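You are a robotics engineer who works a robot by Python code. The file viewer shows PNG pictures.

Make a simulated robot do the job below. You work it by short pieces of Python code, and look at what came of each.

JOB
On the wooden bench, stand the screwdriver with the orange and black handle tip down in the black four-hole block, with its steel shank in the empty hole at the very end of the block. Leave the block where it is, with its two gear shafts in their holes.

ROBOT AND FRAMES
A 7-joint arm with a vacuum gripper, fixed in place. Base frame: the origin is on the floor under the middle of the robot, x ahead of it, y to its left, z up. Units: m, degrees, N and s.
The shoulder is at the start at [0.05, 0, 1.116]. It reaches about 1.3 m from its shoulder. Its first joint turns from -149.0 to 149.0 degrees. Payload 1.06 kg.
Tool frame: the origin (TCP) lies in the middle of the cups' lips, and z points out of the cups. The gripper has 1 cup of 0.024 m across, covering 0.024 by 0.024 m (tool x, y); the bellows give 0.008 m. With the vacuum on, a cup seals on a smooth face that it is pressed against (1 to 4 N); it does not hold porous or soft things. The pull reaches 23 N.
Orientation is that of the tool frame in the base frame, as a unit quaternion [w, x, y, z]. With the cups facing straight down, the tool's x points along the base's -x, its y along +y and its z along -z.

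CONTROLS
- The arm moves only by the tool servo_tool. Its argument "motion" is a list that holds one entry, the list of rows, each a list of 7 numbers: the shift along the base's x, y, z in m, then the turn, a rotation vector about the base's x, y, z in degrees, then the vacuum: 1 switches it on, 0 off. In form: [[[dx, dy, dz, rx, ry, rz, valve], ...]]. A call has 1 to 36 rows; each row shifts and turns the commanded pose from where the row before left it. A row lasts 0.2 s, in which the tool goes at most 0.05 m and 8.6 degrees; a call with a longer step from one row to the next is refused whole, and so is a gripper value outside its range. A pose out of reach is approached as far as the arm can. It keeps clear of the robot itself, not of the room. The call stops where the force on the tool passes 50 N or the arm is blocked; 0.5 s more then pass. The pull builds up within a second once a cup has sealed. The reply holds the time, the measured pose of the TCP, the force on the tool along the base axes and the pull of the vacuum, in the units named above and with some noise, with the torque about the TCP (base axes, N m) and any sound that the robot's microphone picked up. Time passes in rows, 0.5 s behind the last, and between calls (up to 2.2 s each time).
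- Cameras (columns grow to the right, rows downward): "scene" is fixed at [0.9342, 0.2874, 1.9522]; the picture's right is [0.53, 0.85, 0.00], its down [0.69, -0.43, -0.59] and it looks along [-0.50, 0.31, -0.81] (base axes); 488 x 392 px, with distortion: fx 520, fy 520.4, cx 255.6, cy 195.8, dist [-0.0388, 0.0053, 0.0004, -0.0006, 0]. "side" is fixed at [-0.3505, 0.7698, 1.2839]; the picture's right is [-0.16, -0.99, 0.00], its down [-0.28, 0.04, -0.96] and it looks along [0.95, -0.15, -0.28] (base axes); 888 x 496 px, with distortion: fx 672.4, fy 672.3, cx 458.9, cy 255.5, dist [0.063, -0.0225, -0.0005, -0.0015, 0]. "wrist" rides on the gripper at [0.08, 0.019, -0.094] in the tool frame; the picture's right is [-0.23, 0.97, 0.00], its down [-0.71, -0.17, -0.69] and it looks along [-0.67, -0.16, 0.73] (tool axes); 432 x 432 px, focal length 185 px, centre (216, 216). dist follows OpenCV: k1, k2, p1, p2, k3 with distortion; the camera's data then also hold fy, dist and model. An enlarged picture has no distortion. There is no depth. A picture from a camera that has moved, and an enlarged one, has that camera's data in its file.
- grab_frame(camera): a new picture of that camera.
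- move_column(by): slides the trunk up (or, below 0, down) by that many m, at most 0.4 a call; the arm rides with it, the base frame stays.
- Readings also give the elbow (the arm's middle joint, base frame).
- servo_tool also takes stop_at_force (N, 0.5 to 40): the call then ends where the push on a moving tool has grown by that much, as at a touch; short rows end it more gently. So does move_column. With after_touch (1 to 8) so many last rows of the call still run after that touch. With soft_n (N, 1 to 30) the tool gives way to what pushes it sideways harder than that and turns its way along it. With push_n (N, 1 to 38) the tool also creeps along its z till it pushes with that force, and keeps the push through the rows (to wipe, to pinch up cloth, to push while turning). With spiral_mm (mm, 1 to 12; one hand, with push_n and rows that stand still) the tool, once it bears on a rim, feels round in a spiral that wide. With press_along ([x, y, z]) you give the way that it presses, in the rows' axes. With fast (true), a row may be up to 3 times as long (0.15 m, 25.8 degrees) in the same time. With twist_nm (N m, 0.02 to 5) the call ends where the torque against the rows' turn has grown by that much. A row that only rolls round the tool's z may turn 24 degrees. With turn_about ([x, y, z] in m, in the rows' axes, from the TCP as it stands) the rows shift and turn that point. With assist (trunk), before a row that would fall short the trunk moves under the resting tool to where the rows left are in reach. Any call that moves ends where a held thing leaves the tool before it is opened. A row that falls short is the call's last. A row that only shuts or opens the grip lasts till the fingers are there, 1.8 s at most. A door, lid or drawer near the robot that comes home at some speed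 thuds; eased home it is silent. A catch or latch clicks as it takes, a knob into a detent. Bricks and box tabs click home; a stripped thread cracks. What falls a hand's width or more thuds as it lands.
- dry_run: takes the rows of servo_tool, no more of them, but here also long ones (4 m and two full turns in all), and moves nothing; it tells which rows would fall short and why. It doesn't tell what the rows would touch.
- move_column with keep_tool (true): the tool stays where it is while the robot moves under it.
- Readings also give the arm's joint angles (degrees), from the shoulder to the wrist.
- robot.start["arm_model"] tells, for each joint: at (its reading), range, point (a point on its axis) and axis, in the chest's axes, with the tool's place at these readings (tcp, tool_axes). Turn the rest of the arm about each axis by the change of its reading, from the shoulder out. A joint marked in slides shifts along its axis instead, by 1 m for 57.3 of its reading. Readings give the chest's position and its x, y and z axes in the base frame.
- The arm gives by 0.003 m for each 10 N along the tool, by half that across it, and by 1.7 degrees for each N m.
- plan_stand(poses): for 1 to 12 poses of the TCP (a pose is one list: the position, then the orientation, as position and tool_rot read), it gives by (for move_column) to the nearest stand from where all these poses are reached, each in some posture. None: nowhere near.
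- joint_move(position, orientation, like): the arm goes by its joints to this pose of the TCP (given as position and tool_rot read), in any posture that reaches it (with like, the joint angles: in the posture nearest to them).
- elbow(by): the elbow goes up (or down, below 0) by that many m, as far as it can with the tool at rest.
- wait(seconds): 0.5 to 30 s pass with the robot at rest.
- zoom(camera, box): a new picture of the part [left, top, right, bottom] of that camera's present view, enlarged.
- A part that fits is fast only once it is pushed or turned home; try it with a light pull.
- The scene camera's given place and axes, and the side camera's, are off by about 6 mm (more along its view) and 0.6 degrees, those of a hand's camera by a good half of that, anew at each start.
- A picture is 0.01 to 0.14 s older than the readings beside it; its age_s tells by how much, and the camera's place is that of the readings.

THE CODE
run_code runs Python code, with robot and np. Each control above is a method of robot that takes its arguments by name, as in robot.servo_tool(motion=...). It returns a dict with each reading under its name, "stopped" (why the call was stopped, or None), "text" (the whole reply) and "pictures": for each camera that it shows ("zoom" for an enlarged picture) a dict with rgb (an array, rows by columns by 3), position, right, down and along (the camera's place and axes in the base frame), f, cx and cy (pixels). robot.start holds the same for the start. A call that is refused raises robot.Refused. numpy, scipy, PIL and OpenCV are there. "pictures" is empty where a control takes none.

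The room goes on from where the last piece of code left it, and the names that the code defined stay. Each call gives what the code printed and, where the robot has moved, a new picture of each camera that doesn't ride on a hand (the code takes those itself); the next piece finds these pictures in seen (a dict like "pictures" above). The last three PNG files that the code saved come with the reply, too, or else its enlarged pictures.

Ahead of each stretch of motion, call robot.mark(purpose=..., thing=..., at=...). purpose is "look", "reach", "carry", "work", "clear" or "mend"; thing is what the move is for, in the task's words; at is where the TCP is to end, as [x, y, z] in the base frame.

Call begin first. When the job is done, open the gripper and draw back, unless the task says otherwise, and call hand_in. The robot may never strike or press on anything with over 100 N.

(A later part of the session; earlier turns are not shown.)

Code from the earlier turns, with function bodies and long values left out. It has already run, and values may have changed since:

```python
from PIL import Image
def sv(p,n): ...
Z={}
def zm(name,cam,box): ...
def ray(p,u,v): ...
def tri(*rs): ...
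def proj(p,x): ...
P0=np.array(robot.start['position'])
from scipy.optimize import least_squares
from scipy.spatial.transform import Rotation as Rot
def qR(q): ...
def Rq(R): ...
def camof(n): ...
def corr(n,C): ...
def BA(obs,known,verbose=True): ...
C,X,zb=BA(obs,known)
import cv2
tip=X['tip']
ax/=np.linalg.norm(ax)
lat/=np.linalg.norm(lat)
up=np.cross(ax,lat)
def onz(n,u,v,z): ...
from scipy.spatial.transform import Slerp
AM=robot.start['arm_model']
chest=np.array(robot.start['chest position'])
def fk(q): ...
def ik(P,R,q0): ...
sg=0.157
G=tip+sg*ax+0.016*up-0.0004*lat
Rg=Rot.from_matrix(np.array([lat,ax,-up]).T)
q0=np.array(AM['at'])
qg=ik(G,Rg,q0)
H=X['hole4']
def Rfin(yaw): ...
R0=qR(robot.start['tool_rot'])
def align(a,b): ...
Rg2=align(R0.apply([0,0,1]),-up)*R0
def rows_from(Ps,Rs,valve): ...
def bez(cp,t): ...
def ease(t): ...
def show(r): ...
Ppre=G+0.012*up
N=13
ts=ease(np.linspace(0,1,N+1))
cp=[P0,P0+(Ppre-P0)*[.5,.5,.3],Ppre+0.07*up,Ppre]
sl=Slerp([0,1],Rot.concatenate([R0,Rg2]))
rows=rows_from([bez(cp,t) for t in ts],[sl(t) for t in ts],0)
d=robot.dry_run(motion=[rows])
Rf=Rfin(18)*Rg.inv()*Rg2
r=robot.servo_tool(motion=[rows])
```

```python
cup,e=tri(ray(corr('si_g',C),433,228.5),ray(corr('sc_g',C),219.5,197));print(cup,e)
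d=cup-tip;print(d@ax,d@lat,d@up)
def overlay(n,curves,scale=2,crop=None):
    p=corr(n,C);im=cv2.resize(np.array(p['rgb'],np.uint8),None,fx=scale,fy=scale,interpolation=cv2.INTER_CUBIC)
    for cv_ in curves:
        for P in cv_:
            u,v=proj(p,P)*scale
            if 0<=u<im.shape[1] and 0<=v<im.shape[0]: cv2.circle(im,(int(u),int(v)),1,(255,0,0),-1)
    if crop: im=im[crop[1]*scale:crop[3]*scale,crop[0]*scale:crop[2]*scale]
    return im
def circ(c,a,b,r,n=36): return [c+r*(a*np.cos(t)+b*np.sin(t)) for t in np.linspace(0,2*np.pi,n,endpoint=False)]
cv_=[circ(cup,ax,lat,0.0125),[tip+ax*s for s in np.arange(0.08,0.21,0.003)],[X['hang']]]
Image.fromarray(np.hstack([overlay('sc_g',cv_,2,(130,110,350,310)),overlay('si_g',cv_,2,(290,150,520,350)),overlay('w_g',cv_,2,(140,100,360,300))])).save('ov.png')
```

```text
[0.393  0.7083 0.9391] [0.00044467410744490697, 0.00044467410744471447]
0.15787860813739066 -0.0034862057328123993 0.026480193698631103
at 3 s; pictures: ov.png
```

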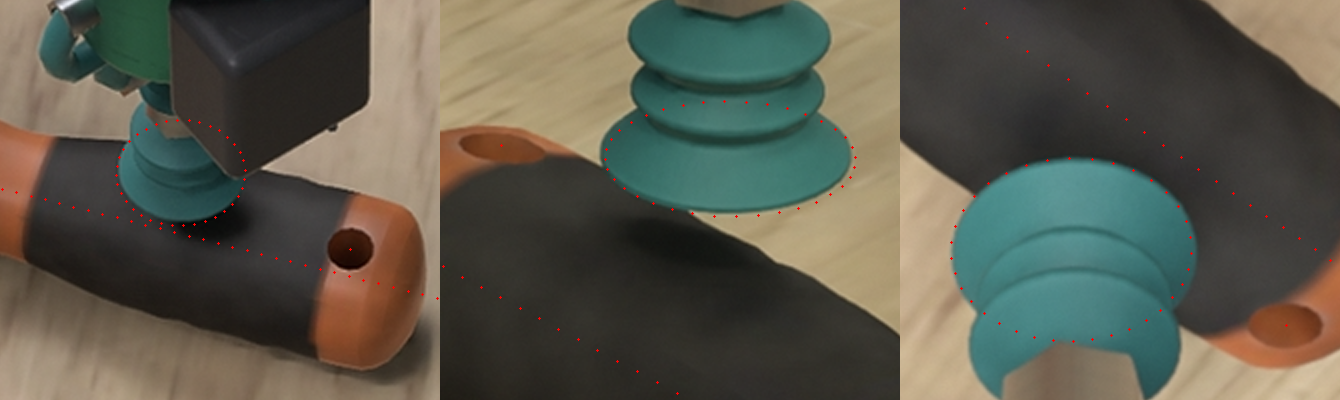

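```python
rows=[[*map(float,-up*0.0027+lat*0.00093),0,0,0,1] for _ in range(3)]+[[*map(float,-up*0.0015),0,0,0,1] for _ in range(7)]
r=robot.servo_tool(motion=[rows],stop_at_force=2.5);show(r);print(r['text'])
zm('sc_h','scene',[245,185,326,250]);zm('si_h','side',[335,315,483,398]);zm('w_h','wrist',[150,140,280,270]);
```

```text
{'stopped': "stopped in row 8: the force on the tool changed by as much as was asked; the commanded pose now lies on the row's line, as far along as the tool got", 'clock': 5.0, 'position': [0.391, 0.7131, 0.9294], 'tool_rot': [0.025, -0.001, 0.999, 0.022], 'ft_force': [-0.3, 0.5, 0.8], 'torque': [0.03, -0.03, -0.04], 'pull': 23.0, 'joint angles': [-64.8, 90.4, 9.7, 7.4, -1.5, -86.8, 64.8], "joints allow a turn about the tool's z of": [100.0, -230.0], 'trunk travel left (down, up)': [-0.611, 0.099], 'chest position': [-0.0008, 0.0007, 1.117], 'stopped in row 8': "the force on the tool changed by as much as was asked; the commanded pose now lies on the row's line, as far along as the tool got"}
clock: 5.0
position: [0.391, 0.7131, 0.9294]
tool_rot: [0.025, -0.001, 0.999, 0.022]
ft_force: [-0.3, 0.5, 0.8]
torque: [0.03, -0.03, -0.04]
pull: 23.0
joint angles: [-64.8, 90.4, 9.7, 7.4, -1.5, -86.8, 64.8]
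elbow: [0.3413, 0.6137, 1.1221]
joints allow a turn about the tool's z of: [100.0, -230.0]
trunk travel left (down, up): [-0.611, 0.099]
chest position: [-0.0008, 0.0007, 1.117]
chest axes: [[1.0, 0.0, 0.0001], [0.0, 1.0, -0.0001], [-0.0001, 0.0001, 1.0]]
stopped in row 8: the force on the tool changed by as much as was asked; the commanded pose now lies on the row's line, as far along as the tool got
sc_h (392, 488, 3) {'position': array([0.9342, 0.2874, 1.9522]), 'right': array([0.5313, 0.8472, 0.    ]), 'down': array([ 0.6857, -0.43  , -0.5873]), 'along': array([-0.4976,  0.312 , -0.8094]), 'f': 3130.6, 'cx': 63.6, 'cy': 65.2, 'age_s': 0.052}
si_h (498, 888, 3) {'position': array([-0.3505,  0.7698,  1.2839]), 'right': array([-0.1571, -0.9876,  0.    ]), 'down': array([-0.2754,  0.0438, -0.9603]), 'along': array([ 0.9484, -0.1509, -0.2789]), 'f': 4042.6, 'cx': 742.8, 'cy': -356.7, 'age_s': 0.085}
w_h (432, 432, 3) {'position': array([0.3057, 0.7283, 1.0196]), 'right': array([0.2335, 0.9708, 0.0554]), 'down': array([ 0.6728, -0.2024,  0.7115]), 'along': array([ 0.702 , -0.1289, -0.7004]), 'f': 615.6, 'cx': 219.3, 'cy': 252.6, 'age_s': 0.023}
at 5 s; pictures: scene, side, sc_h.png, si_h.png, w_h.png
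```

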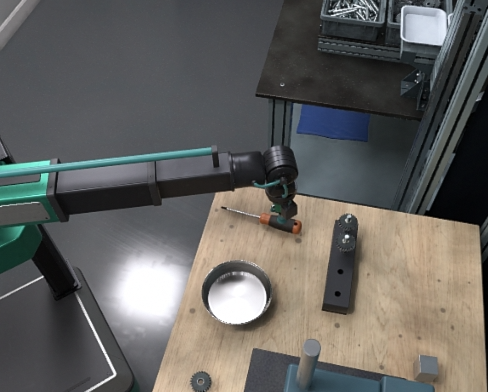

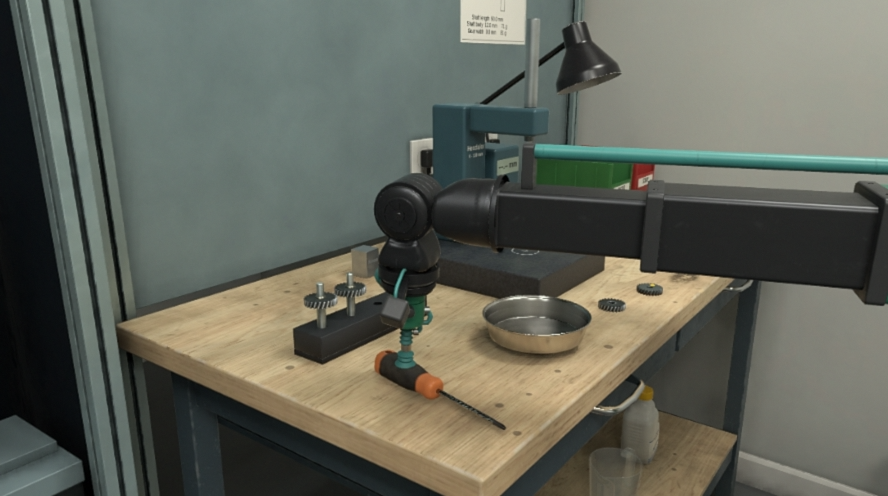

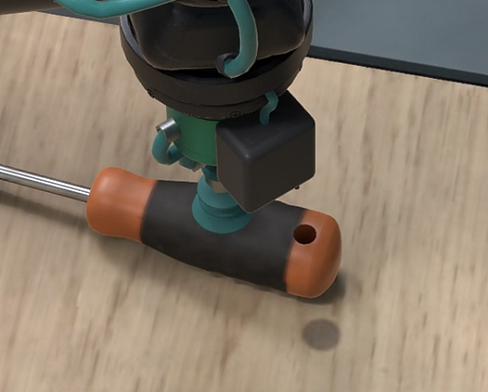

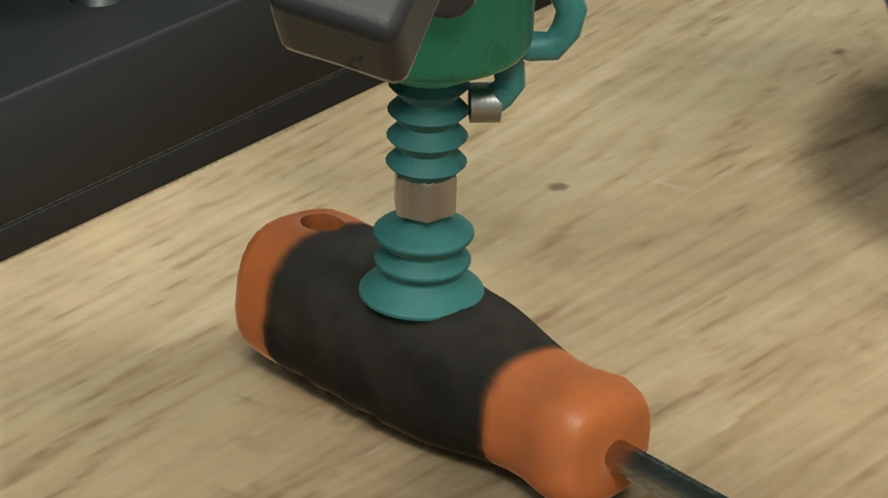

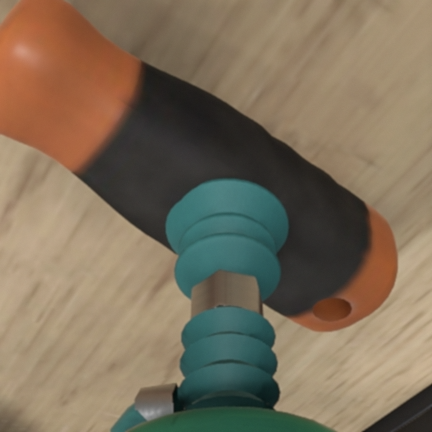

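```python
zm('sc_i','scene',[212,170,312,270]);zm('si_i','side',[365,345,515,435]);
```

```text
sc_i (392, 488, 3) {'position': array([0.9342, 0.2874, 1.9522]), 'right': array([0.5313, 0.8472, 0.    ]), 'down': array([ 0.6857, -0.43  , -0.5873]), 'along': array([-0.4976,  0.312 , -0.8094]), 'f': 2036.8, 'cx': 218.7, 'cy': 100.8, 'age_s': 0.052}
si_i (498, 888, 3) {'position': array([-0.3505,  0.7698,  1.2839]), 'right': array([-0.1571, -0.9876,  0.    ]), 'down': array([-0.2754,  0.0438, -0.9603]), 'along': array([ 0.9484, -0.1509, -0.2789]), 'f': 3744.1, 'cx': 548.6, 'cy': -497.5, 'age_s': 0.085}
at 5 s; pictures: sc_i.png, si_i.png
```

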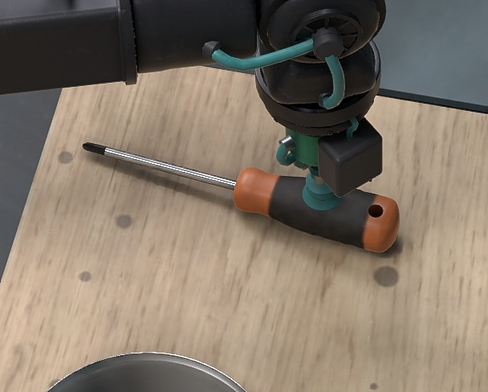

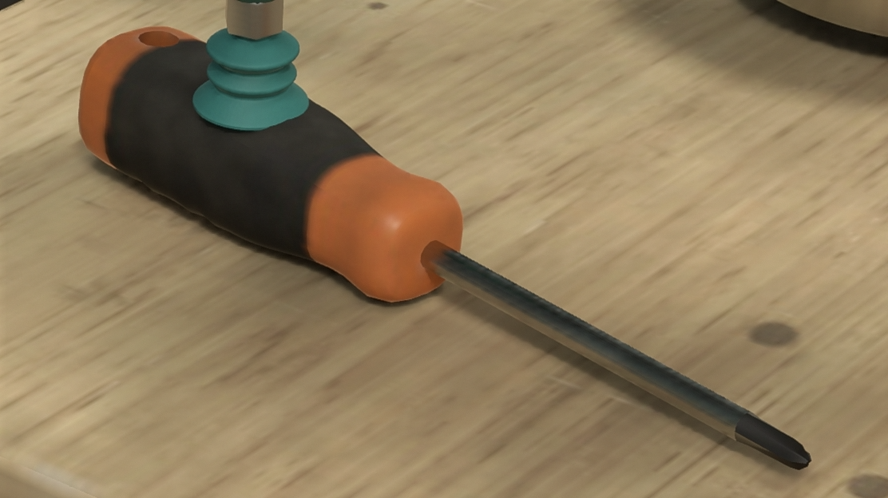

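```python
cup,e=tri(ray(corr('si_h',C),421.5,291),ray(corr('sc_h',C),222,208));print(cup,e)
tip2,e=tri(ray(corr('si_i',C),810,461),ray(corr('sc_i',C),82,146));print(tip2,e)
neck2,e=tri(ray(corr('si_i',C),433.5,256),ray(corr('sc_i',C),236,186));print(neck2,e)
ax2=(neck2-tip2)/np.linalg.norm(neck2-tip2);print(ax2)
Rc=Rg2
tip_t=Rc.inv().apply(tip2-cup);ax_t=Rc.inv().apply(ax2);print(tip_t,ax_t)
Rf=Rfin(18)*Rg.inv()*Rg2
Rf=align(Rf.apply(ax_t),np.array([0,0,1.]))*Rf
Pf=H+[0,0,0.02]-Rf.apply(tip_t);print(Pf)
N=24;T=np.linspace(0,1,N+1)
cp=[cup,cup+[0,0,0.11],Pf+[-0.12,0.0,0.02],Pf+[-0.01,0,0.03],Pf]
sl=Slerp([0,1],Rot.concatenate([Rc,Rf]))
Ps=[bez(cp,ease(t)) for t in T];Rs=[sl(ease((t-0.12)/0.8)) for t in T]
rows=rows_from(Ps,Rs,1);q=np.array(r['joint angles'])
for P,R,w in zip(Ps[1:],Rs[1:],rows):
    q=ik(P,R,q);print(np.round(P,3),np.round(P+R.apply(tip_t),3),round(np.linalg.norm(w[:3]),3),round(np.linalg.norm(w[3:6]),1),np.round(q))
print(robot.dry_run(motion=[rows+[[0,0,-0.03,0,0,0,1]]*2])['text'])
```

```text
[0.3912 0.7112 0.9266] [0.000234254009660155, 0.00023425400966012444]
[0.2675 0.6149 0.9034] [0.0001407514437808604, 0.00014075144378061097]
[0.3487 0.6771 0.9093] [5.9704165597122066e-06, 5.970416559837243e-06]
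[0.7923 0.6074 0.0578]
[ 0.1245 -0.097   0.0134] [-0.7936  0.6084  0.0044]
[0.6034 0.6951 1.1137]
[0.391 0.711 0.929] [0.268 0.615 0.906] 0.002 0.0 [-65.  90.  10.   7.  -2. -87.  65.]
[0.391 0.711 0.935] [0.268 0.615 0.912] 0.006 0.0 [-65.  91.  10.   7.  -2. -88.  65.]
[0.392 0.711 0.945] [0.269 0.615 0.922] 0.01 0.0 [-65.  92.  10.   7.  -2. -88.  65.]
[0.394 0.711 0.959] [0.27  0.615 0.933] 0.013 0.9 [-65.  92.  10.   7.  -2. -89.  65.]
[0.398 0.71  0.975] [0.274 0.616 0.943] 0.016 2.1 [-65.  94.  10.   7.  -3. -88.  65.]
[0.404 0.709 0.992] [0.281 0.617 0.953] 0.019 3.2 [-65.  95.   9.   7.  -5. -87.  66.]
[0.412 0.708 1.011] [0.291 0.619 0.961] 0.021 4.2 [-65.  96.   9.   7.  -8. -85.  67.]
[0.423 0.707 1.031] [0.305 0.622 0.968] 0.022 5.0 [-65.  97.   9.   7. -11. -82.  68.]
[0.437 0.705 1.05 ] [0.324 0.625 0.973] 0.024 5.7 [-65.  98.   9.   7. -15. -79.  69.]
[0.453 0.703 1.068] [0.346 0.63  0.977] 0.024 6.2 [-64.  99.   9.   6. -19. -75.  70.]
[0.471 0.702 1.084] [0.372 0.635 0.979] 0.024 6.6 [-64.  99.   8.   6. -24. -71.  72.]
[0.49  0.7   1.098] [0.402 0.642 0.979] 0.024 6.8 [-64.  99.   8.   6. -29. -66.  75.]
[0.509 0.699 1.109] [0.433 0.649 0.979] 0.022 6.9 [-63.  99.   8.   6. -34. -61.  78.]
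[0.528 0.698 1.117] [0.465 0.657 0.978] 0.021 6.8 [-63.  98.   8.   6. -41. -56.  83.]
[0.545 0.697 1.123] [0.496 0.665 0.976] 0.018 6.6 [-62.  97.   8.   6. -48. -51.  89.]
[0.561 0.696 1.126] [0.525 0.672 0.973] 0.016 6.2 [-61.  96.   8.   6. -55. -47.  95.]
[0.574 0.696 1.127] [0.551 0.679 0.971] 0.013 5.7 [-61.  95.   8.   6. -64. -45. 103.]
[0.584 0.695 1.126] [0.573 0.686 0.968] 0.01 5.0 [-61.  93.   8.   6. -72. -43. 110.]
[0.592 0.695 1.124] [0.591 0.691 0.966] 0.008 4.2 [-60.  92.   8.   6. -79. -42. 117.]
[0.597 0.695 1.121] [0.604 0.695 0.963] 0.006 3.2 [-60.  91.   8.   6. -85. -42. 123.]
[0.601 0.695 1.118] [0.612 0.697 0.96 ] 0.004 2.1 [-60.  90.   8.   6. -89. -42. 126.]
[0.602 0.695 1.116] [0.616 0.698 0.958] 0.003 0.8 [-60.  90.   8.   6. -91. -42. 128.]
[0.603 0.695 1.114] [0.617 0.698 0.957] 0.002 0.0 [-60.  90.   8.   6. -91. -42. 128.]
[0.603 0.695 1.114] [0.617 0.698 0.956] 0.001 0.0 [-60.  90.   8.   6. -91. -42. 128.]
every row is in reach
at 5 s; pictures: scene, side
```

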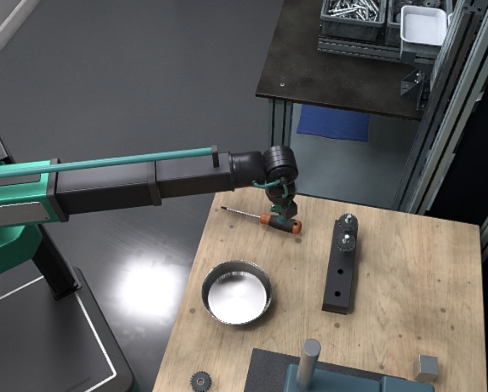

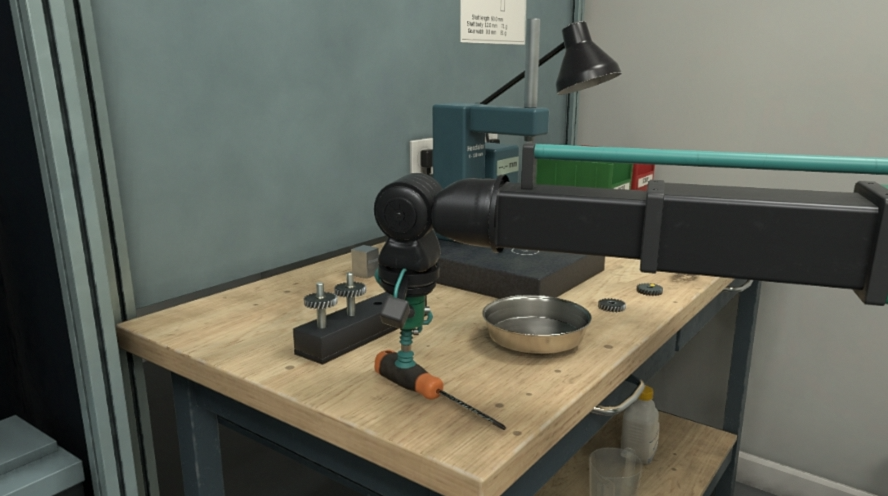

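```python
off=np.array(r['position'])-cup
robot.mark(purpose='carry',thing='screwdriver with the orange and black handle',at=[float(v) for v in Pf+off-[0,0,0.05]])
r=robot.servo_tool(motion=[rows]);show(r)
zm('sc_j','scene',[300,240,400,320]);zm('si_j','side',[330,235,478,318]);zm('si_k','side',[280,140,520,310]);
```

```text
{'stopped': None, 'clock': 10.1, 'position': [0.6014, 0.6977, 1.1151], 'tool_rot': [0.627, 0.12, 0.695, 0.331], 'ft_force': [0.7, -0.4, -0.9], 'torque': [-0.03, 0.04, -0.01], 'pull': 22.6, 'joint angles': [-59.9, 89.9, 8.4, 6.3, -90.6, -42.0, 128.0], "joints allow a turn about the tool's z of": [40.0, -300.0], 'trunk travel left (down, up)': [-0.611, 0.099], 'chest position': [-0.0008, 0.0008, 1.117]}
sc_j (392, 488, 3) {'position': array([0.9342, 0.2874, 1.9522]), 'right': array([0.5313, 0.8472, 0.    ]), 'down': array([ 0.6857, -0.43  , -0.5873]), 'along': array([-0.4976,  0.312 , -0.8094]), 'f': 2518.3, 'cx': -215.4, 'cy': -213.4, 'age_s': 0.04}
si_j (498, 888, 3) {'position': array([-0.3505,  0.7698,  1.2839]), 'right': array([-0.1571, -0.9876,  0.    ]), 'down': array([-0.2754,  0.0438, -0.9603]), 'along': array([ 0.9484, -0.1509, -0.2789]), 'f': 4038.6, 'cx': 772.4, 'cy': 122.9, 'age_s': 0.073}
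si_k (498, 888, 3) {'position': array([-0.3505,  0.7698,  1.2839]), 'right': array([-0.1571, -0.9876,  0.    ]), 'down': array([-0.2754,  0.0438, -0.9603]), 'along': array([ 0.9484, -0.1509, -0.2789]), 'f': 1973.6, 'cx': 615.4, 'cy': 338.2, 'age_s': 0.073}
at 10 s; pictures: scene, side, sc_j.png, si_j.png, si_k.png
```

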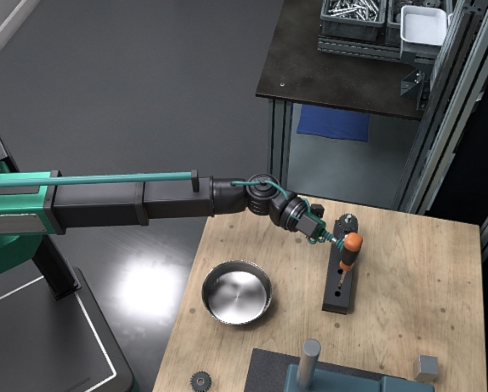

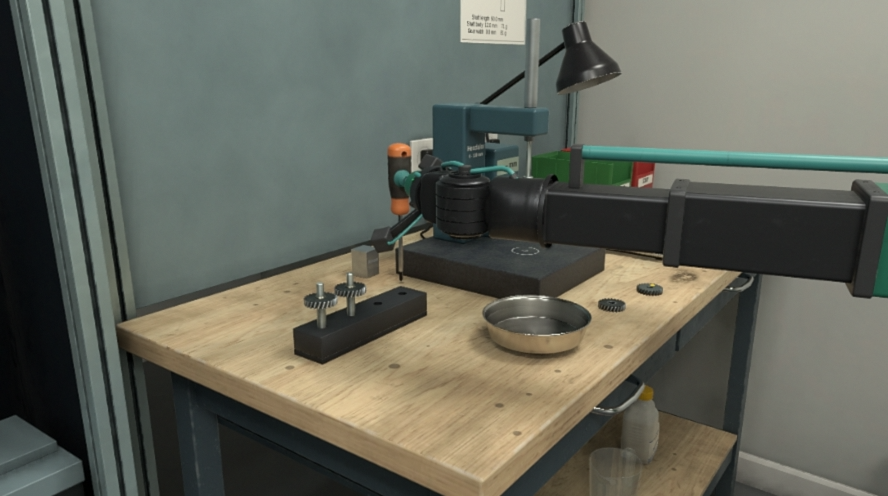

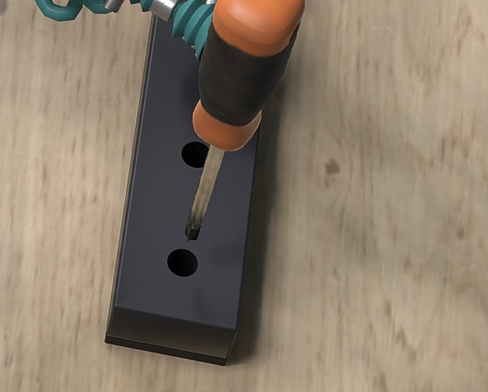

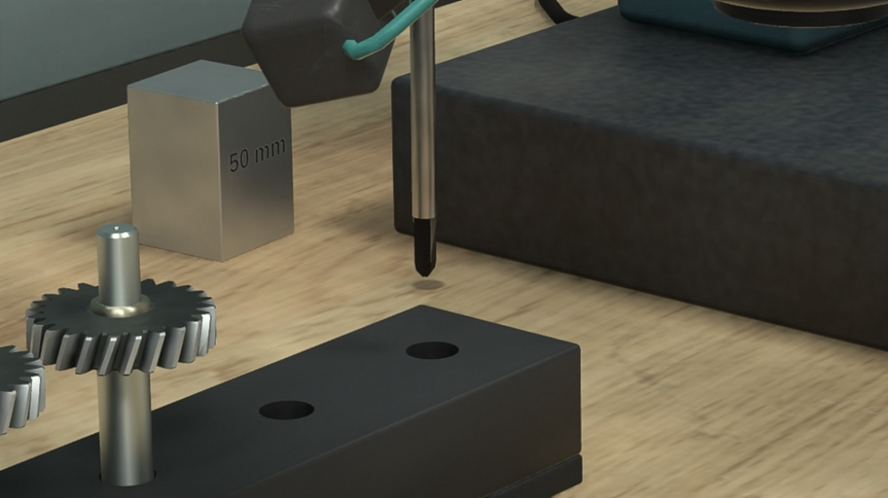

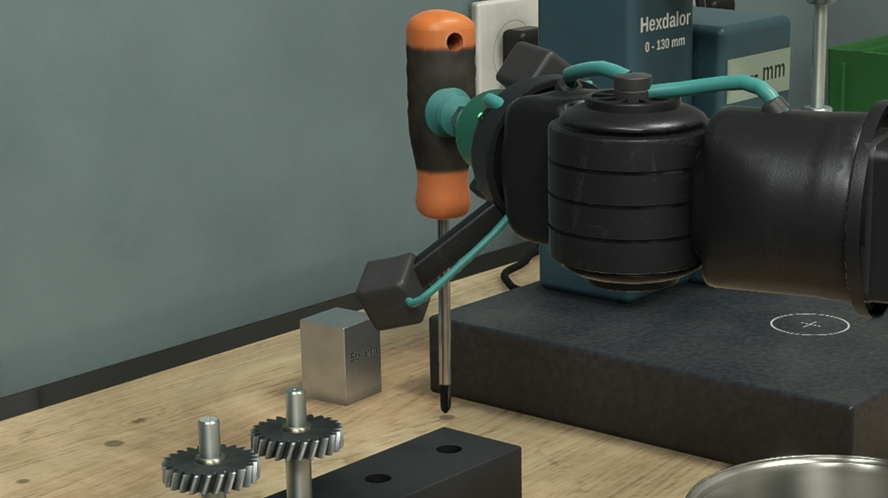

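```python
zm('sc_k','scene',[290,190,371,255]);zm('sc_l','scene',[320,265,360,305]);
im=np.array(Z['sc_l']['rgb'],float);Image.fromarray((255*(im/255)**0.55).astype(np.uint8)).resize((976,784),Image.BICUBIC).save('sc_l.png')
print(Pf+Rf.apply([0.092,0.022,-0.107]))
```

```text
sc_k (392, 488, 3) {'position': array([0.9342, 0.2874, 1.9522]), 'right': array([0.5313, 0.8472, 0.    ]), 'down': array([ 0.6857, -0.43  , -0.5873]), 'along': array([-0.4976,  0.312 , -0.8094]), 'f': 3120.7, 'cx': -206.5, 'cy': 35.2, 'age_s': 0.04}
sc_l (392, 488, 3) {'position': array([0.9342, 0.2874, 1.9522]), 'right': array([0.5313, 0.8472, 0.    ]), 'down': array([ 0.6857, -0.43  , -0.5873]), 'along': array([-0.4976,  0.312 , -0.8094]), 'f': 5057.4, 'cx': -579.3, 'cy': -673.1, 'age_s': 0.04}
[0.4792 0.732  1.0536]
at 10 s; pictures: sc_k.png, sc_l.png
```

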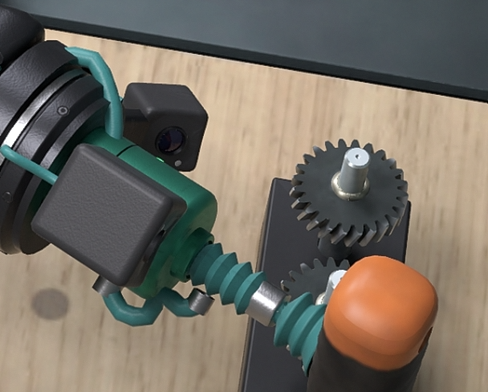

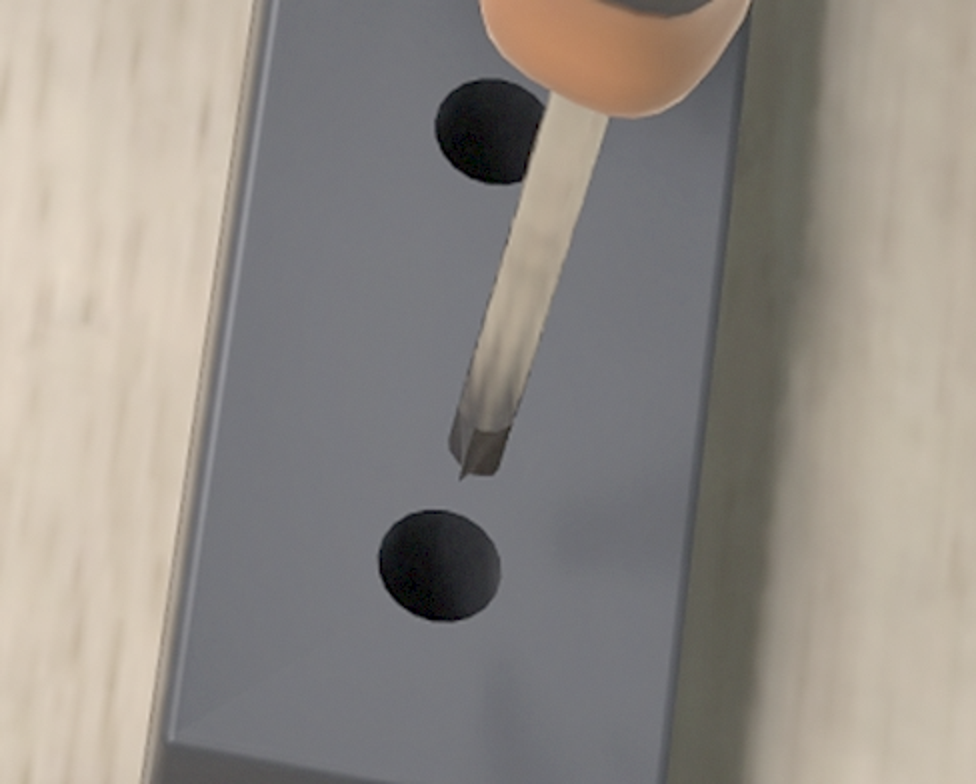

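```python
def line2(a,b):
    pl=[]
    for n,p1,p2 in (a,b):
        o,d1=ray(corr(n,C),*p1);_,d2=ray(corr(n,C),*p2);nn=np.cross(d1,d2);nn/=np.linalg.norm(nn);pl.append((nn,nn@o))
    d=np.cross(pl[0][0],pl[1][0]);d/=np.linalg.norm(d);d*=np.sign(d[2])
    return d,lambda z:np.linalg.solve(np.array([pl[0][0],pl[1][0],[0,0,1]]),[pl[0][1],pl[1][1],z])
H2,e=tri(ray(corr('si_j',C),432.5,350),ray(corr('sc_l',C),220,283));print(H2,e,H)
d,L=line2(('si_j',(422.5,40),(424.5,215)),('sc_l',(574/2,125/2),(490/2,400/2)))
print(d,L(H2[2])-H2,L(0.956)-H2)
print(tri(ray(corr('si_j',C),425.5,277),ray(corr('sc_l',C),470/2,468/2)))
cb=tri(ray(corr('si_k',C),392,291),ray(corr('sc_k',C),166,125));print(cb,[np.linalg.norm((cb[0]-X[k])[:2]) for k in('sh1','sh2')])
```

```text
[0.6173 0.6982 0.9359] [0.00018859804823080105, 0.00018859804823097672] [0.6172 0.6983 0.9359]
[ 0.0149 -0.0087  0.9999] [-0.0011  0.0015  0.    ] [-0.0008  0.0014  0.0201]
(array([0.6162, 0.6998, 0.956 ]), [0.00032593251649036005, 0.0003259325164904311])
(array([0.4828, 0.7313, 1.0577]), [0.0004375352786700347, 0.0004375352786699942]) [np.float64(0.08405934569330993), np.float64(0.07184314678172918)]
at 10 s; pictures: none, as the robot has not moved
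```

```python
zm('si_p','side',[420,0,568,83]);
```

```text
si_p (498, 888, 3) {'position': array([-0.3505,  0.7698,  1.2839]), 'right': array([-0.1571, -0.9876,  0.    ]), 'down': array([-0.2754,  0.0438, -0.9603]), 'along': array([ 0.9484, -0.1509, -0.2789]), 'f': 4055.0, 'cx': 233.1, 'cy': 1529.9, 'age_s': 0.073}
at 10 s; pictures: si_p.png
```

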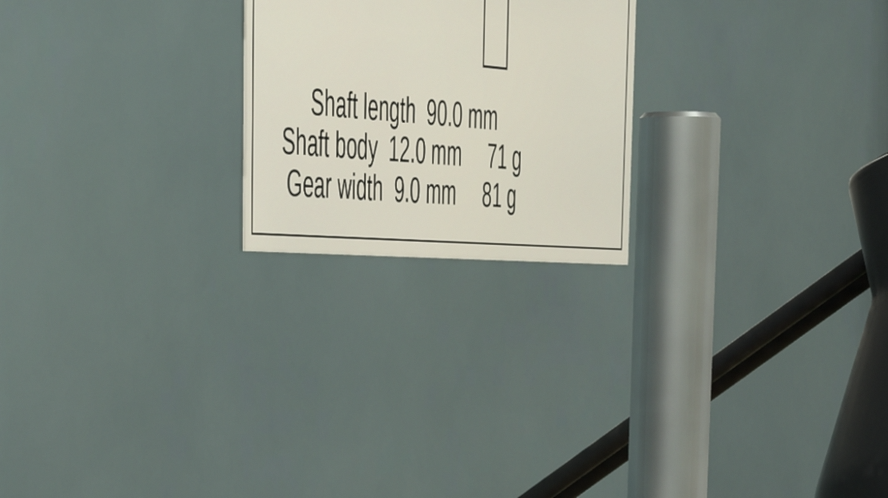

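```python
zt_=Rf.apply([0,0,1]);zt_[2]=0;zt_/=np.linalg.norm(zt_)
dt=np.array([0,0,1.])-0.02*zt_;dt/=np.linalg.norm(dt)
rv=np.degrees(align(d,dt).as_rotvec());print(rv)
sh=(H2-L(0.956))*[1,1,0]+0.0003*zt_
rows=[[float(sh[0]/4),float(sh[1]/4),-0.0045,*map(float,rv/4),1] for _ in range(4)]+[[0,0,-0.0048,0,0,0,1]]*5+[[0,0,-0.003,0,0,0,1]]+[[0,0,-0.0013,0,0,0,1]]*9
Pb=np.array(r['position'])
tt=Rf.apply(tip_t)
robot.mark(purpose='carry',thing='screwdriver into the empty end hole of the black four-hole block',at=[float(v) for v in Pb+sh+tt-align(d,dt).apply(tt)-[0,0,0.05]])
r=robot.servo_tool(motion=[rows],stop_at_force=2.5,turn_about=[float(v) for v in tt]);show(r);print(np.array(r['position'])-Pb)
zm('sc_m','scene',[300,240,400,320]);zm('si_m','side',[330,235,478,318]);zm('si_n','side',[280,160,520,330]);
```

```text
[-0.1443 -1.9409 -0.0147]
{'stopped': "stopped in row 17: the force on the tool changed by as much as was asked; the commanded pose now lies on the row's line, as far along as the tool got", 'clock': 14.0, 'position': [0.5986, 0.6976, 1.0666], 'tool_rot': [0.641, 0.112, 0.684, 0.33], 'ft_force': [-0.1, -0.7, 1.4], 'torque': [-0.02, -0.01, -0.01], 'pull': 23.1, 'joint angles': [-60.2, 85.4, 8.4, 6.3, -98.4, -42.8, 135.8], "joints allow a turn about the tool's z of": [30.0, -300.0], 'trunk travel left (down, up)': [-0.611, 0.099], 'chest position': [-0.0008, 0.0007, 1.117], 'stopped in row 17': "the force on the tool changed by as much as was asked; the commanded pose now lies on the row's line, as far along as the tool got"}
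[-0.0028 -0.0001 -0.0485]
sc_m (392, 488, 3) {'position': array([0.9342, 0.2874, 1.9522]), 'right': array([0.5313, 0.8472, 0.    ]), 'down': array([ 0.6857, -0.43  , -0.5873]), 'along': array([-0.4976,  0.312 , -0.8094]), 'f': 2518.3, 'cx': -215.4, 'cy': -213.4, 'age_s': 0.072}
si_m (498, 888, 3) {'position': array([-0.3505,  0.7698,  1.2839]), 'right': array([-0.1571, -0.9876,  0.    ]), 'down': array([-0.2754,  0.0438, -0.9603]), 'along': array([ 0.9484, -0.1509, -0.2789]), 'f': 4038.6, 'cx': 772.4, 'cy': 122.9, 'age_s': 0.105}
si_n (498, 888, 3) {'position': array([-0.3505,  0.7698,  1.2839]), 'right': array([-0.1571, -0.9876,  0.    ]), 'down': array([-0.2754,  0.0438, -0.9603]), 'along': array([ 0.9484, -0.1509, -0.2789]), 'f': 1972.8, 'cx': 615.3, 'cy': 279.7, 'age_s': 0.105}
at 14 s; pictures: scene, side, sc_m.png, si_m.png, si_n.png
```

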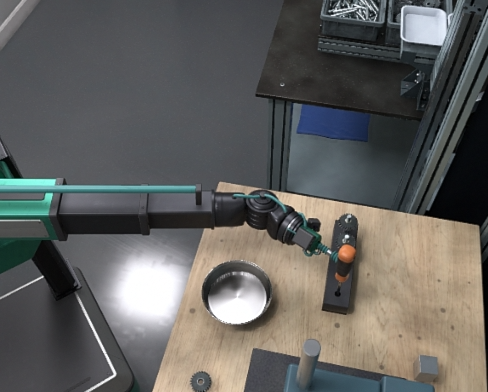

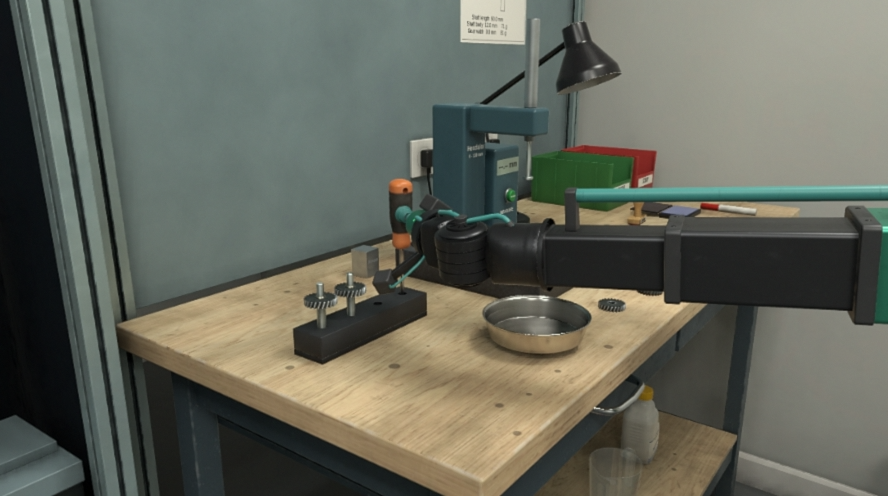

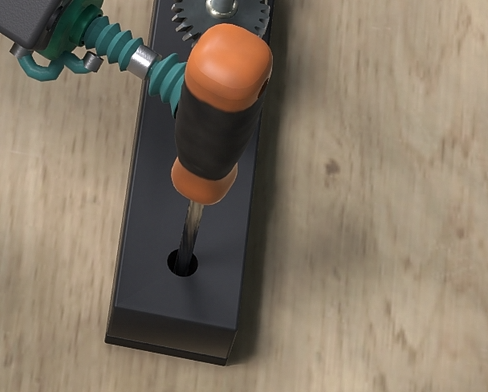

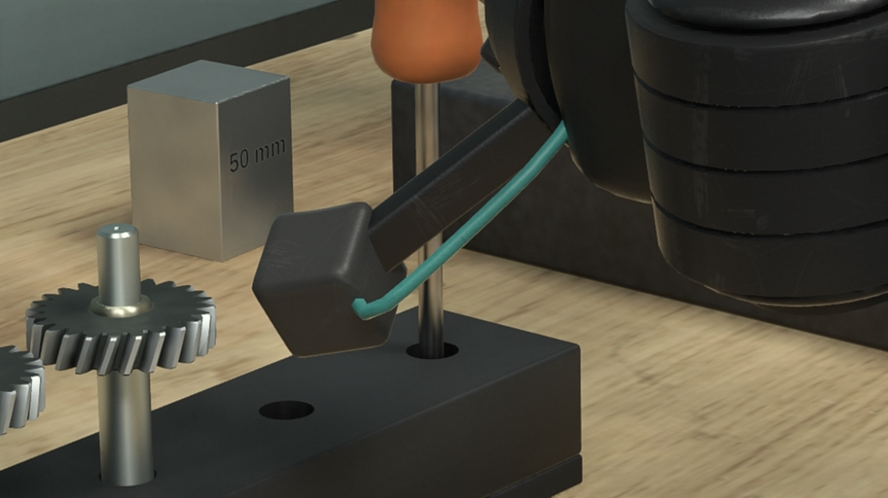

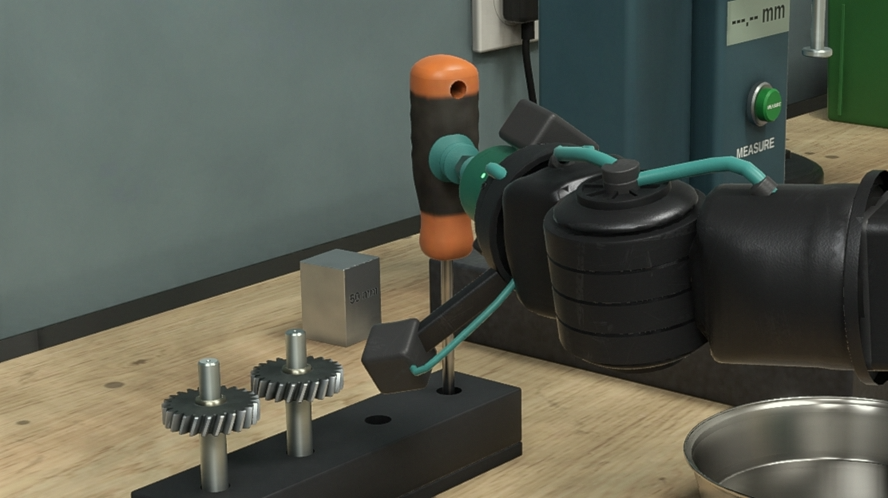

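```python
steps=[(0,0)]*3+[(0.002,0),(0.004,0),(0.005,0),(0.006,0),(0.006,0),(0.006,0),(0.006,0),(0.007,0),(0.009,0.002),(0.013,0.006),(0.017,0.013),(0.018,0.019),(0.014,0.02),(0.008,0.014),(0.003,0.006)]
rows=[[*map(float,-zt_*a+np.array([0,0,b])),0,0,0,0] for a,b in steps]
end=np.array(r['position'])+np.sum([w[:3] for w in rows],0)
t=robot.dry_run(motion=[rows])['text'];print(t,end)
assert 'every row' in t
robot.mark(purpose='clear',thing='screwdriver standing in the block',at=[float(v) for v in end])
r=robot.servo_tool(motion=[rows]);show(r)
zm('sc_o','scene',[300,240,400,320]);zm('si_o','side',[330,235,478,318]);zm('si_q','side',[270,170,500,370]);
```

```text
every row is in reach [0.4807 0.6593 1.1466]
{'stopped': None, 'clock': 18.2, 'position': [0.4818, 0.6564, 1.1464], 'tool_rot': [0.641, 0.113, 0.684, 0.329], 'ft_force': [0.0, -0.1, -0.4], 'torque': [0.02, 0.02, -0.01], 'pull': 0.1, 'joint angles': [-67.6, 91.9, 5.8, 3.8, -91.3, -49.6, 125.9], "joints allow a turn about the tool's z of": [40.0, -290.0], 'trunk travel left (down, up)': [-0.611, 0.099], 'chest position': [-0.0008, 0.0008, 1.117]}
sc_o (392, 488, 3) {'position': array([0.9342, 0.2874, 1.9522]), 'right': array([0.5313, 0.8472, 0.    ]), 'down': array([ 0.6857, -0.43  , -0.5873]), 'along': array([-0.4976,  0.312 , -0.8094]), 'f': 2518.3, 'cx': -215.4, 'cy': -213.4, 'age_s': 0.082}
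si_o (498, 888, 3) {'position': array([-0.3505,  0.7698,  1.2839]), 'right': array([-0.1571, -0.9876,  0.    ]), 'down': array([-0.2754,  0.0438, -0.9603]), 'along': array([ 0.9484, -0.1509, -0.2789]), 'f': 4038.6, 'cx': 772.4, 'cy': 122.9, 'age_s': 0.048}
si_q (498, 888, 3) {'position': array([-0.3505,  0.7698,  1.2839]), 'right': array([-0.1571, -0.9876,  0.    ]), 'down': array([-0.2754,  0.0438, -0.9603]), 'along': array([ 0.9484, -0.1509, -0.2789]), 'f': 1677.8, 'cx': 626.9, 'cy': 213.0, 'age_s': 0.048}
at 18 s; pictures: scene, side, sc_o.png, si_o.png, si_q.png
```

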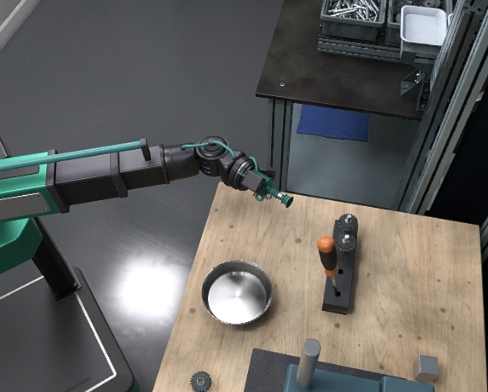

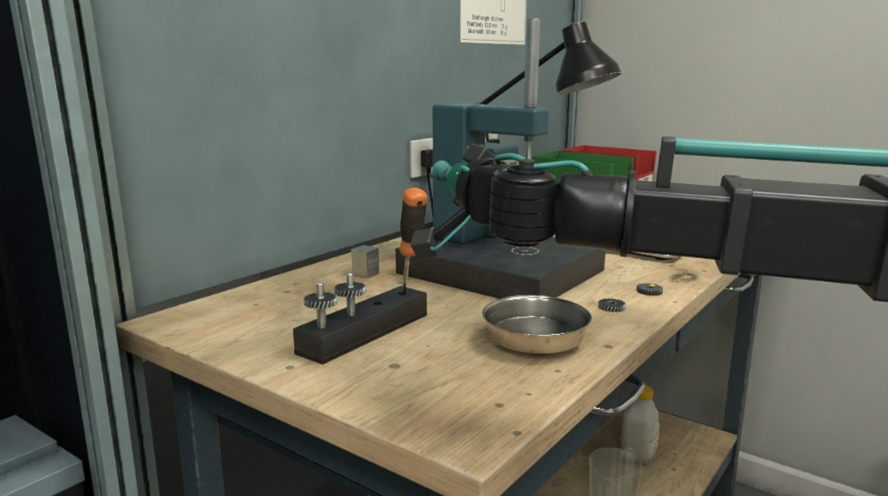

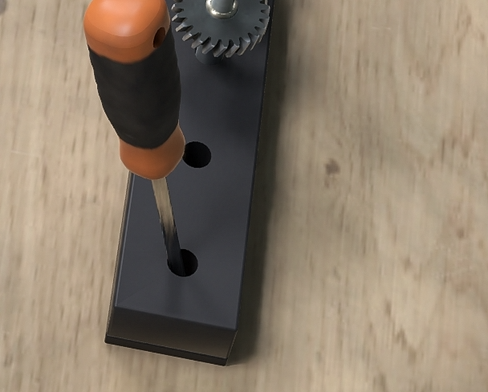

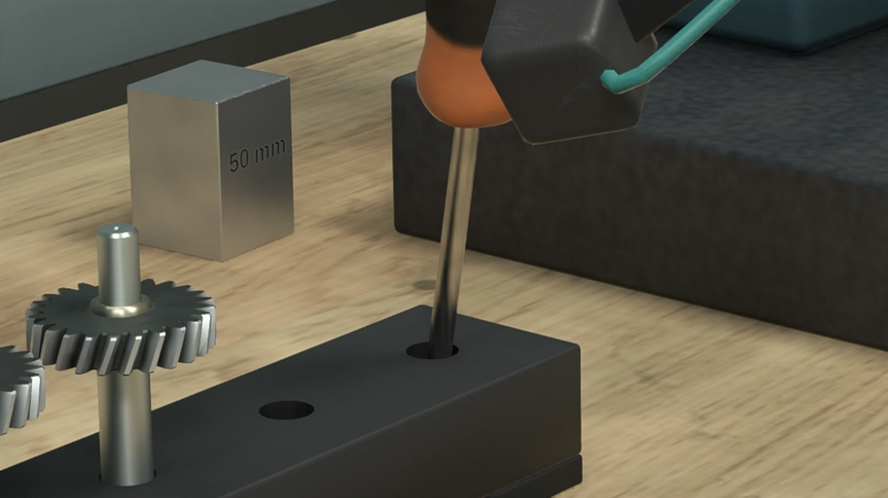

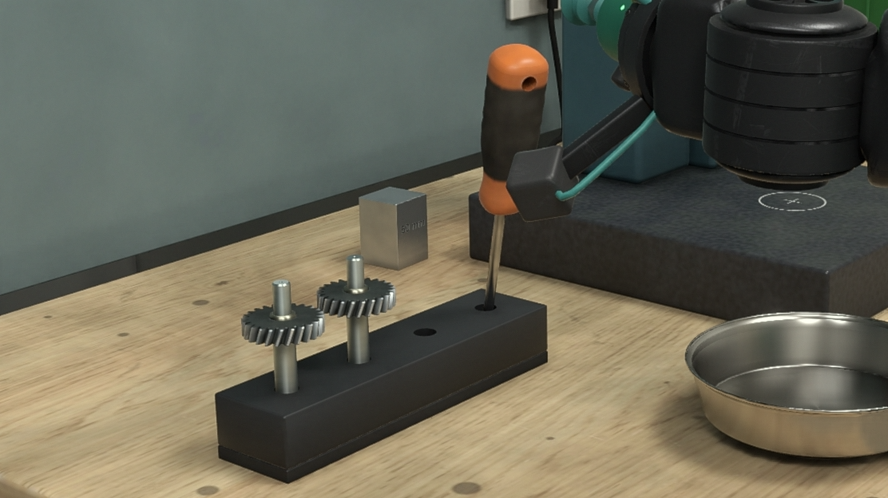

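```python
d3,L3=line2(('si_o',(465.5,135),(442,345)),('sc_o',(159,183),(174,260)))
print('lean',np.degrees(np.arccos(d3[2])),L3(H2[2])-H2)
hg,e=tri(ray(corr('si_q',C),529,83),ray(corr('sc_o',C),159,37));print('depth',0.1922-(hg-L3(H2[2]))@d3,e,'cup to handle',np.linalg.norm(hg-r['position']))
w=robot.wait(seconds=2);print(w['text'])
zm('si_r','side',[270,170,500,370]);zm('sc_r','scene',[300,240,400,320]);
for a,b in(('si_q','si_r'),('sc_o','sc_r')):
    D=np.abs(cv2.GaussianBlur(np.array(Z[a]['rgb'],float)-np.array(Z[b]['rgb'],float),(5,5),0));print(D.mean(),D.max())
```

```text
lean 16.10376676920775 [-0.0032 -0.0021  0.    ]
depth 0.0384688265493105 [0.008472474542873915, 0.008472474542873941] cup to handle 0.11929197444587526
clock: 20.2
position: [0.482, 0.6564, 1.1461]
tool_rot: [0.641, 0.112, 0.684, 0.33]
ft_force: [0.6, 0.3, 0.5]
mean force: [-0.09, -0.14, 0.08]
torque: [0.02, 0.02, 0.03]
pull: 0.1
joint angles: [-67.5, 91.9, 5.8, 3.8, -91.4, -49.6, 126.0]
elbow: [0.2596, 0.5045, 1.1373]
trunk travel left (down, up): [-0.611, 0.099]
chest position: [-0.0008, 0.0008, 1.117]
chest axes: [[1.0, 0.0, 0.0], [0.0, 1.0, -0.0002], [0.0, 0.0002, 1.0]]
si_r (498, 888, 3) {'position': array([-0.3505,  0.7698,  1.2839]), 'right': array([-0.1571, -0.9876,  0.    ]), 'down': array([-0.2754,  0.0438, -0.9603]), 'along': array([ 0.9484, -0.1509, -0.2789]), 'f': 1677.8, 'cx': 626.9, 'cy': 213.0, 'age_s': 0.052}
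sc_r (392, 488, 3) {'position': array([0.9342, 0.2874, 1.9522]), 'right': array([0.5313, 0.8472, 0.    ]), 'down': array([ 0.6857, -0.43  , -0.5873]), 'along': array([-0.4976,  0.312 , -0.8094]), 'f': 2518.3, 'cx': -215.4, 'cy': -213.4, 'age_s': 0.086}
0.6362329008225093 67.625
0.35832189681392534 2.4453125
at 20 s; pictures: scene, side, si_r.png, sc_r.png
```

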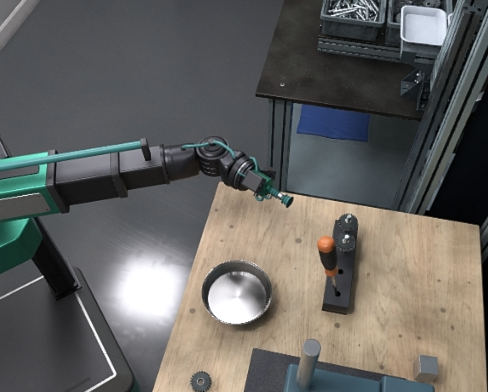

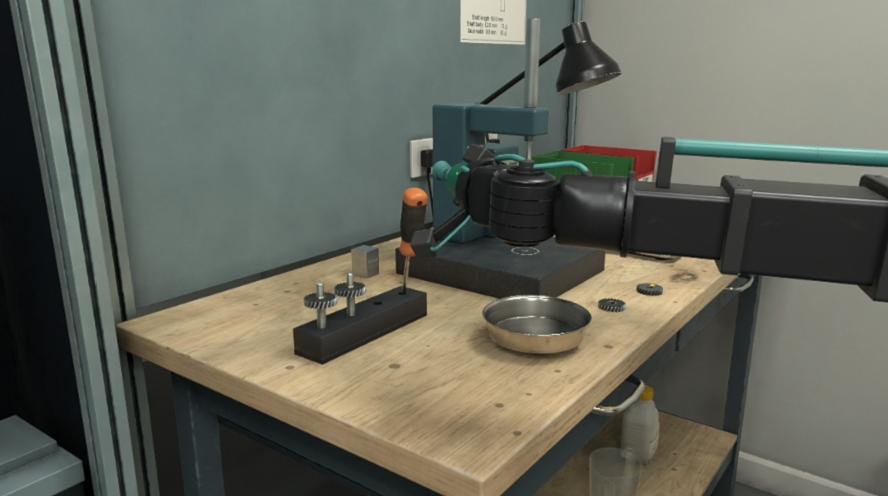

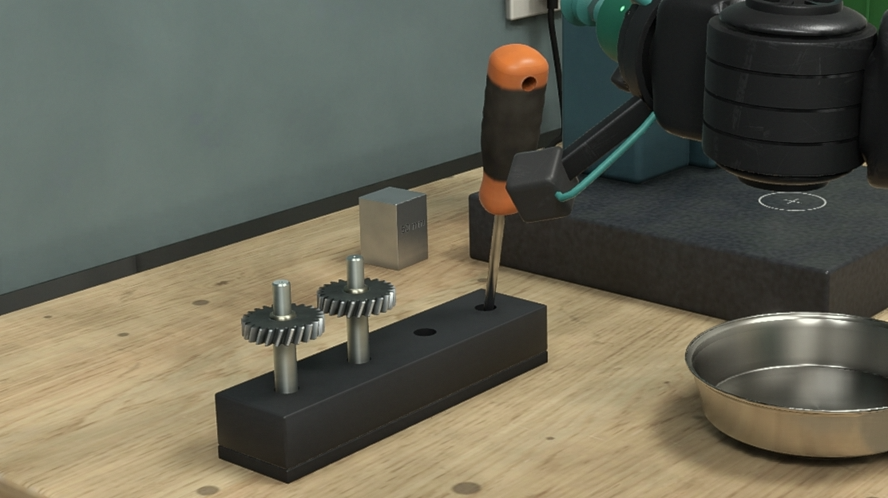

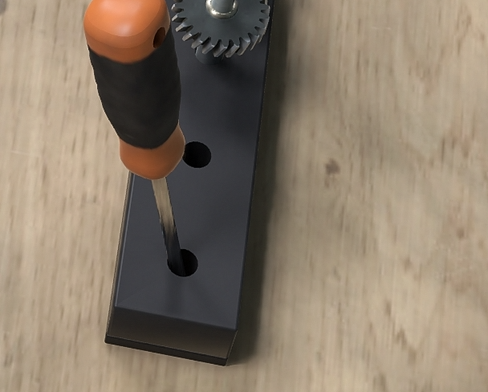

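```python
b0=L3(H2[2]);a_=np.cross(d3,[1,0,0]);a_/=np.linalg.norm(a_);b_=np.cross(d3,a_)
t3=b0-0.031*d3;print(t3)
cv_=[circ(t3+s*d3,a_,b_,rr,24) for s,rr in((0.127,0.0125),(0.188,0.0165))]+[[t3+0.206*d3]]
Image.fromarray(overlay('si_r',cv_,3,(420,20,620,330))).save('ov.png')
```

```text
[0.6223 0.6989 0.9062]
at 20 s; pictures: ov.png
```

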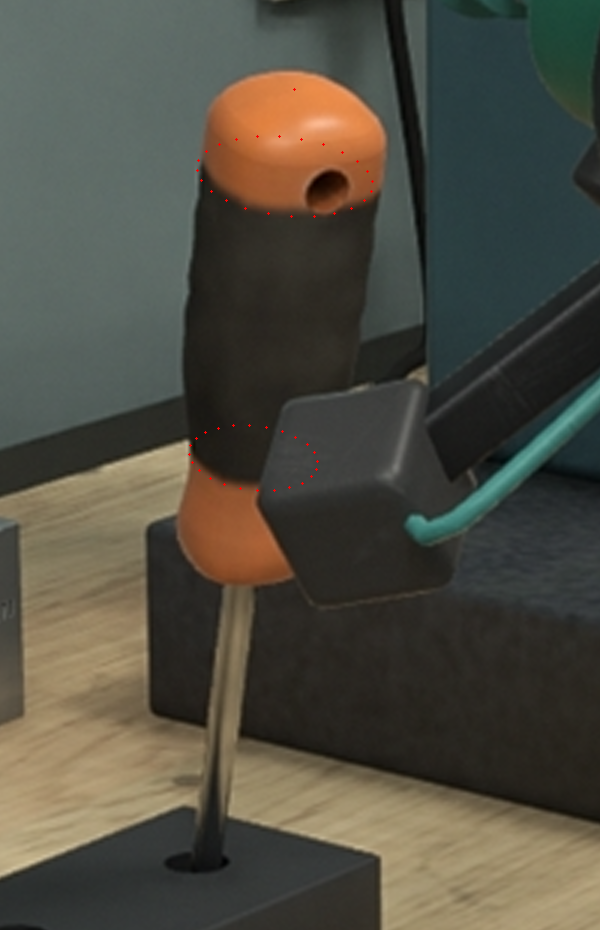

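Request:
hand_in()

```text
Handed in.
```

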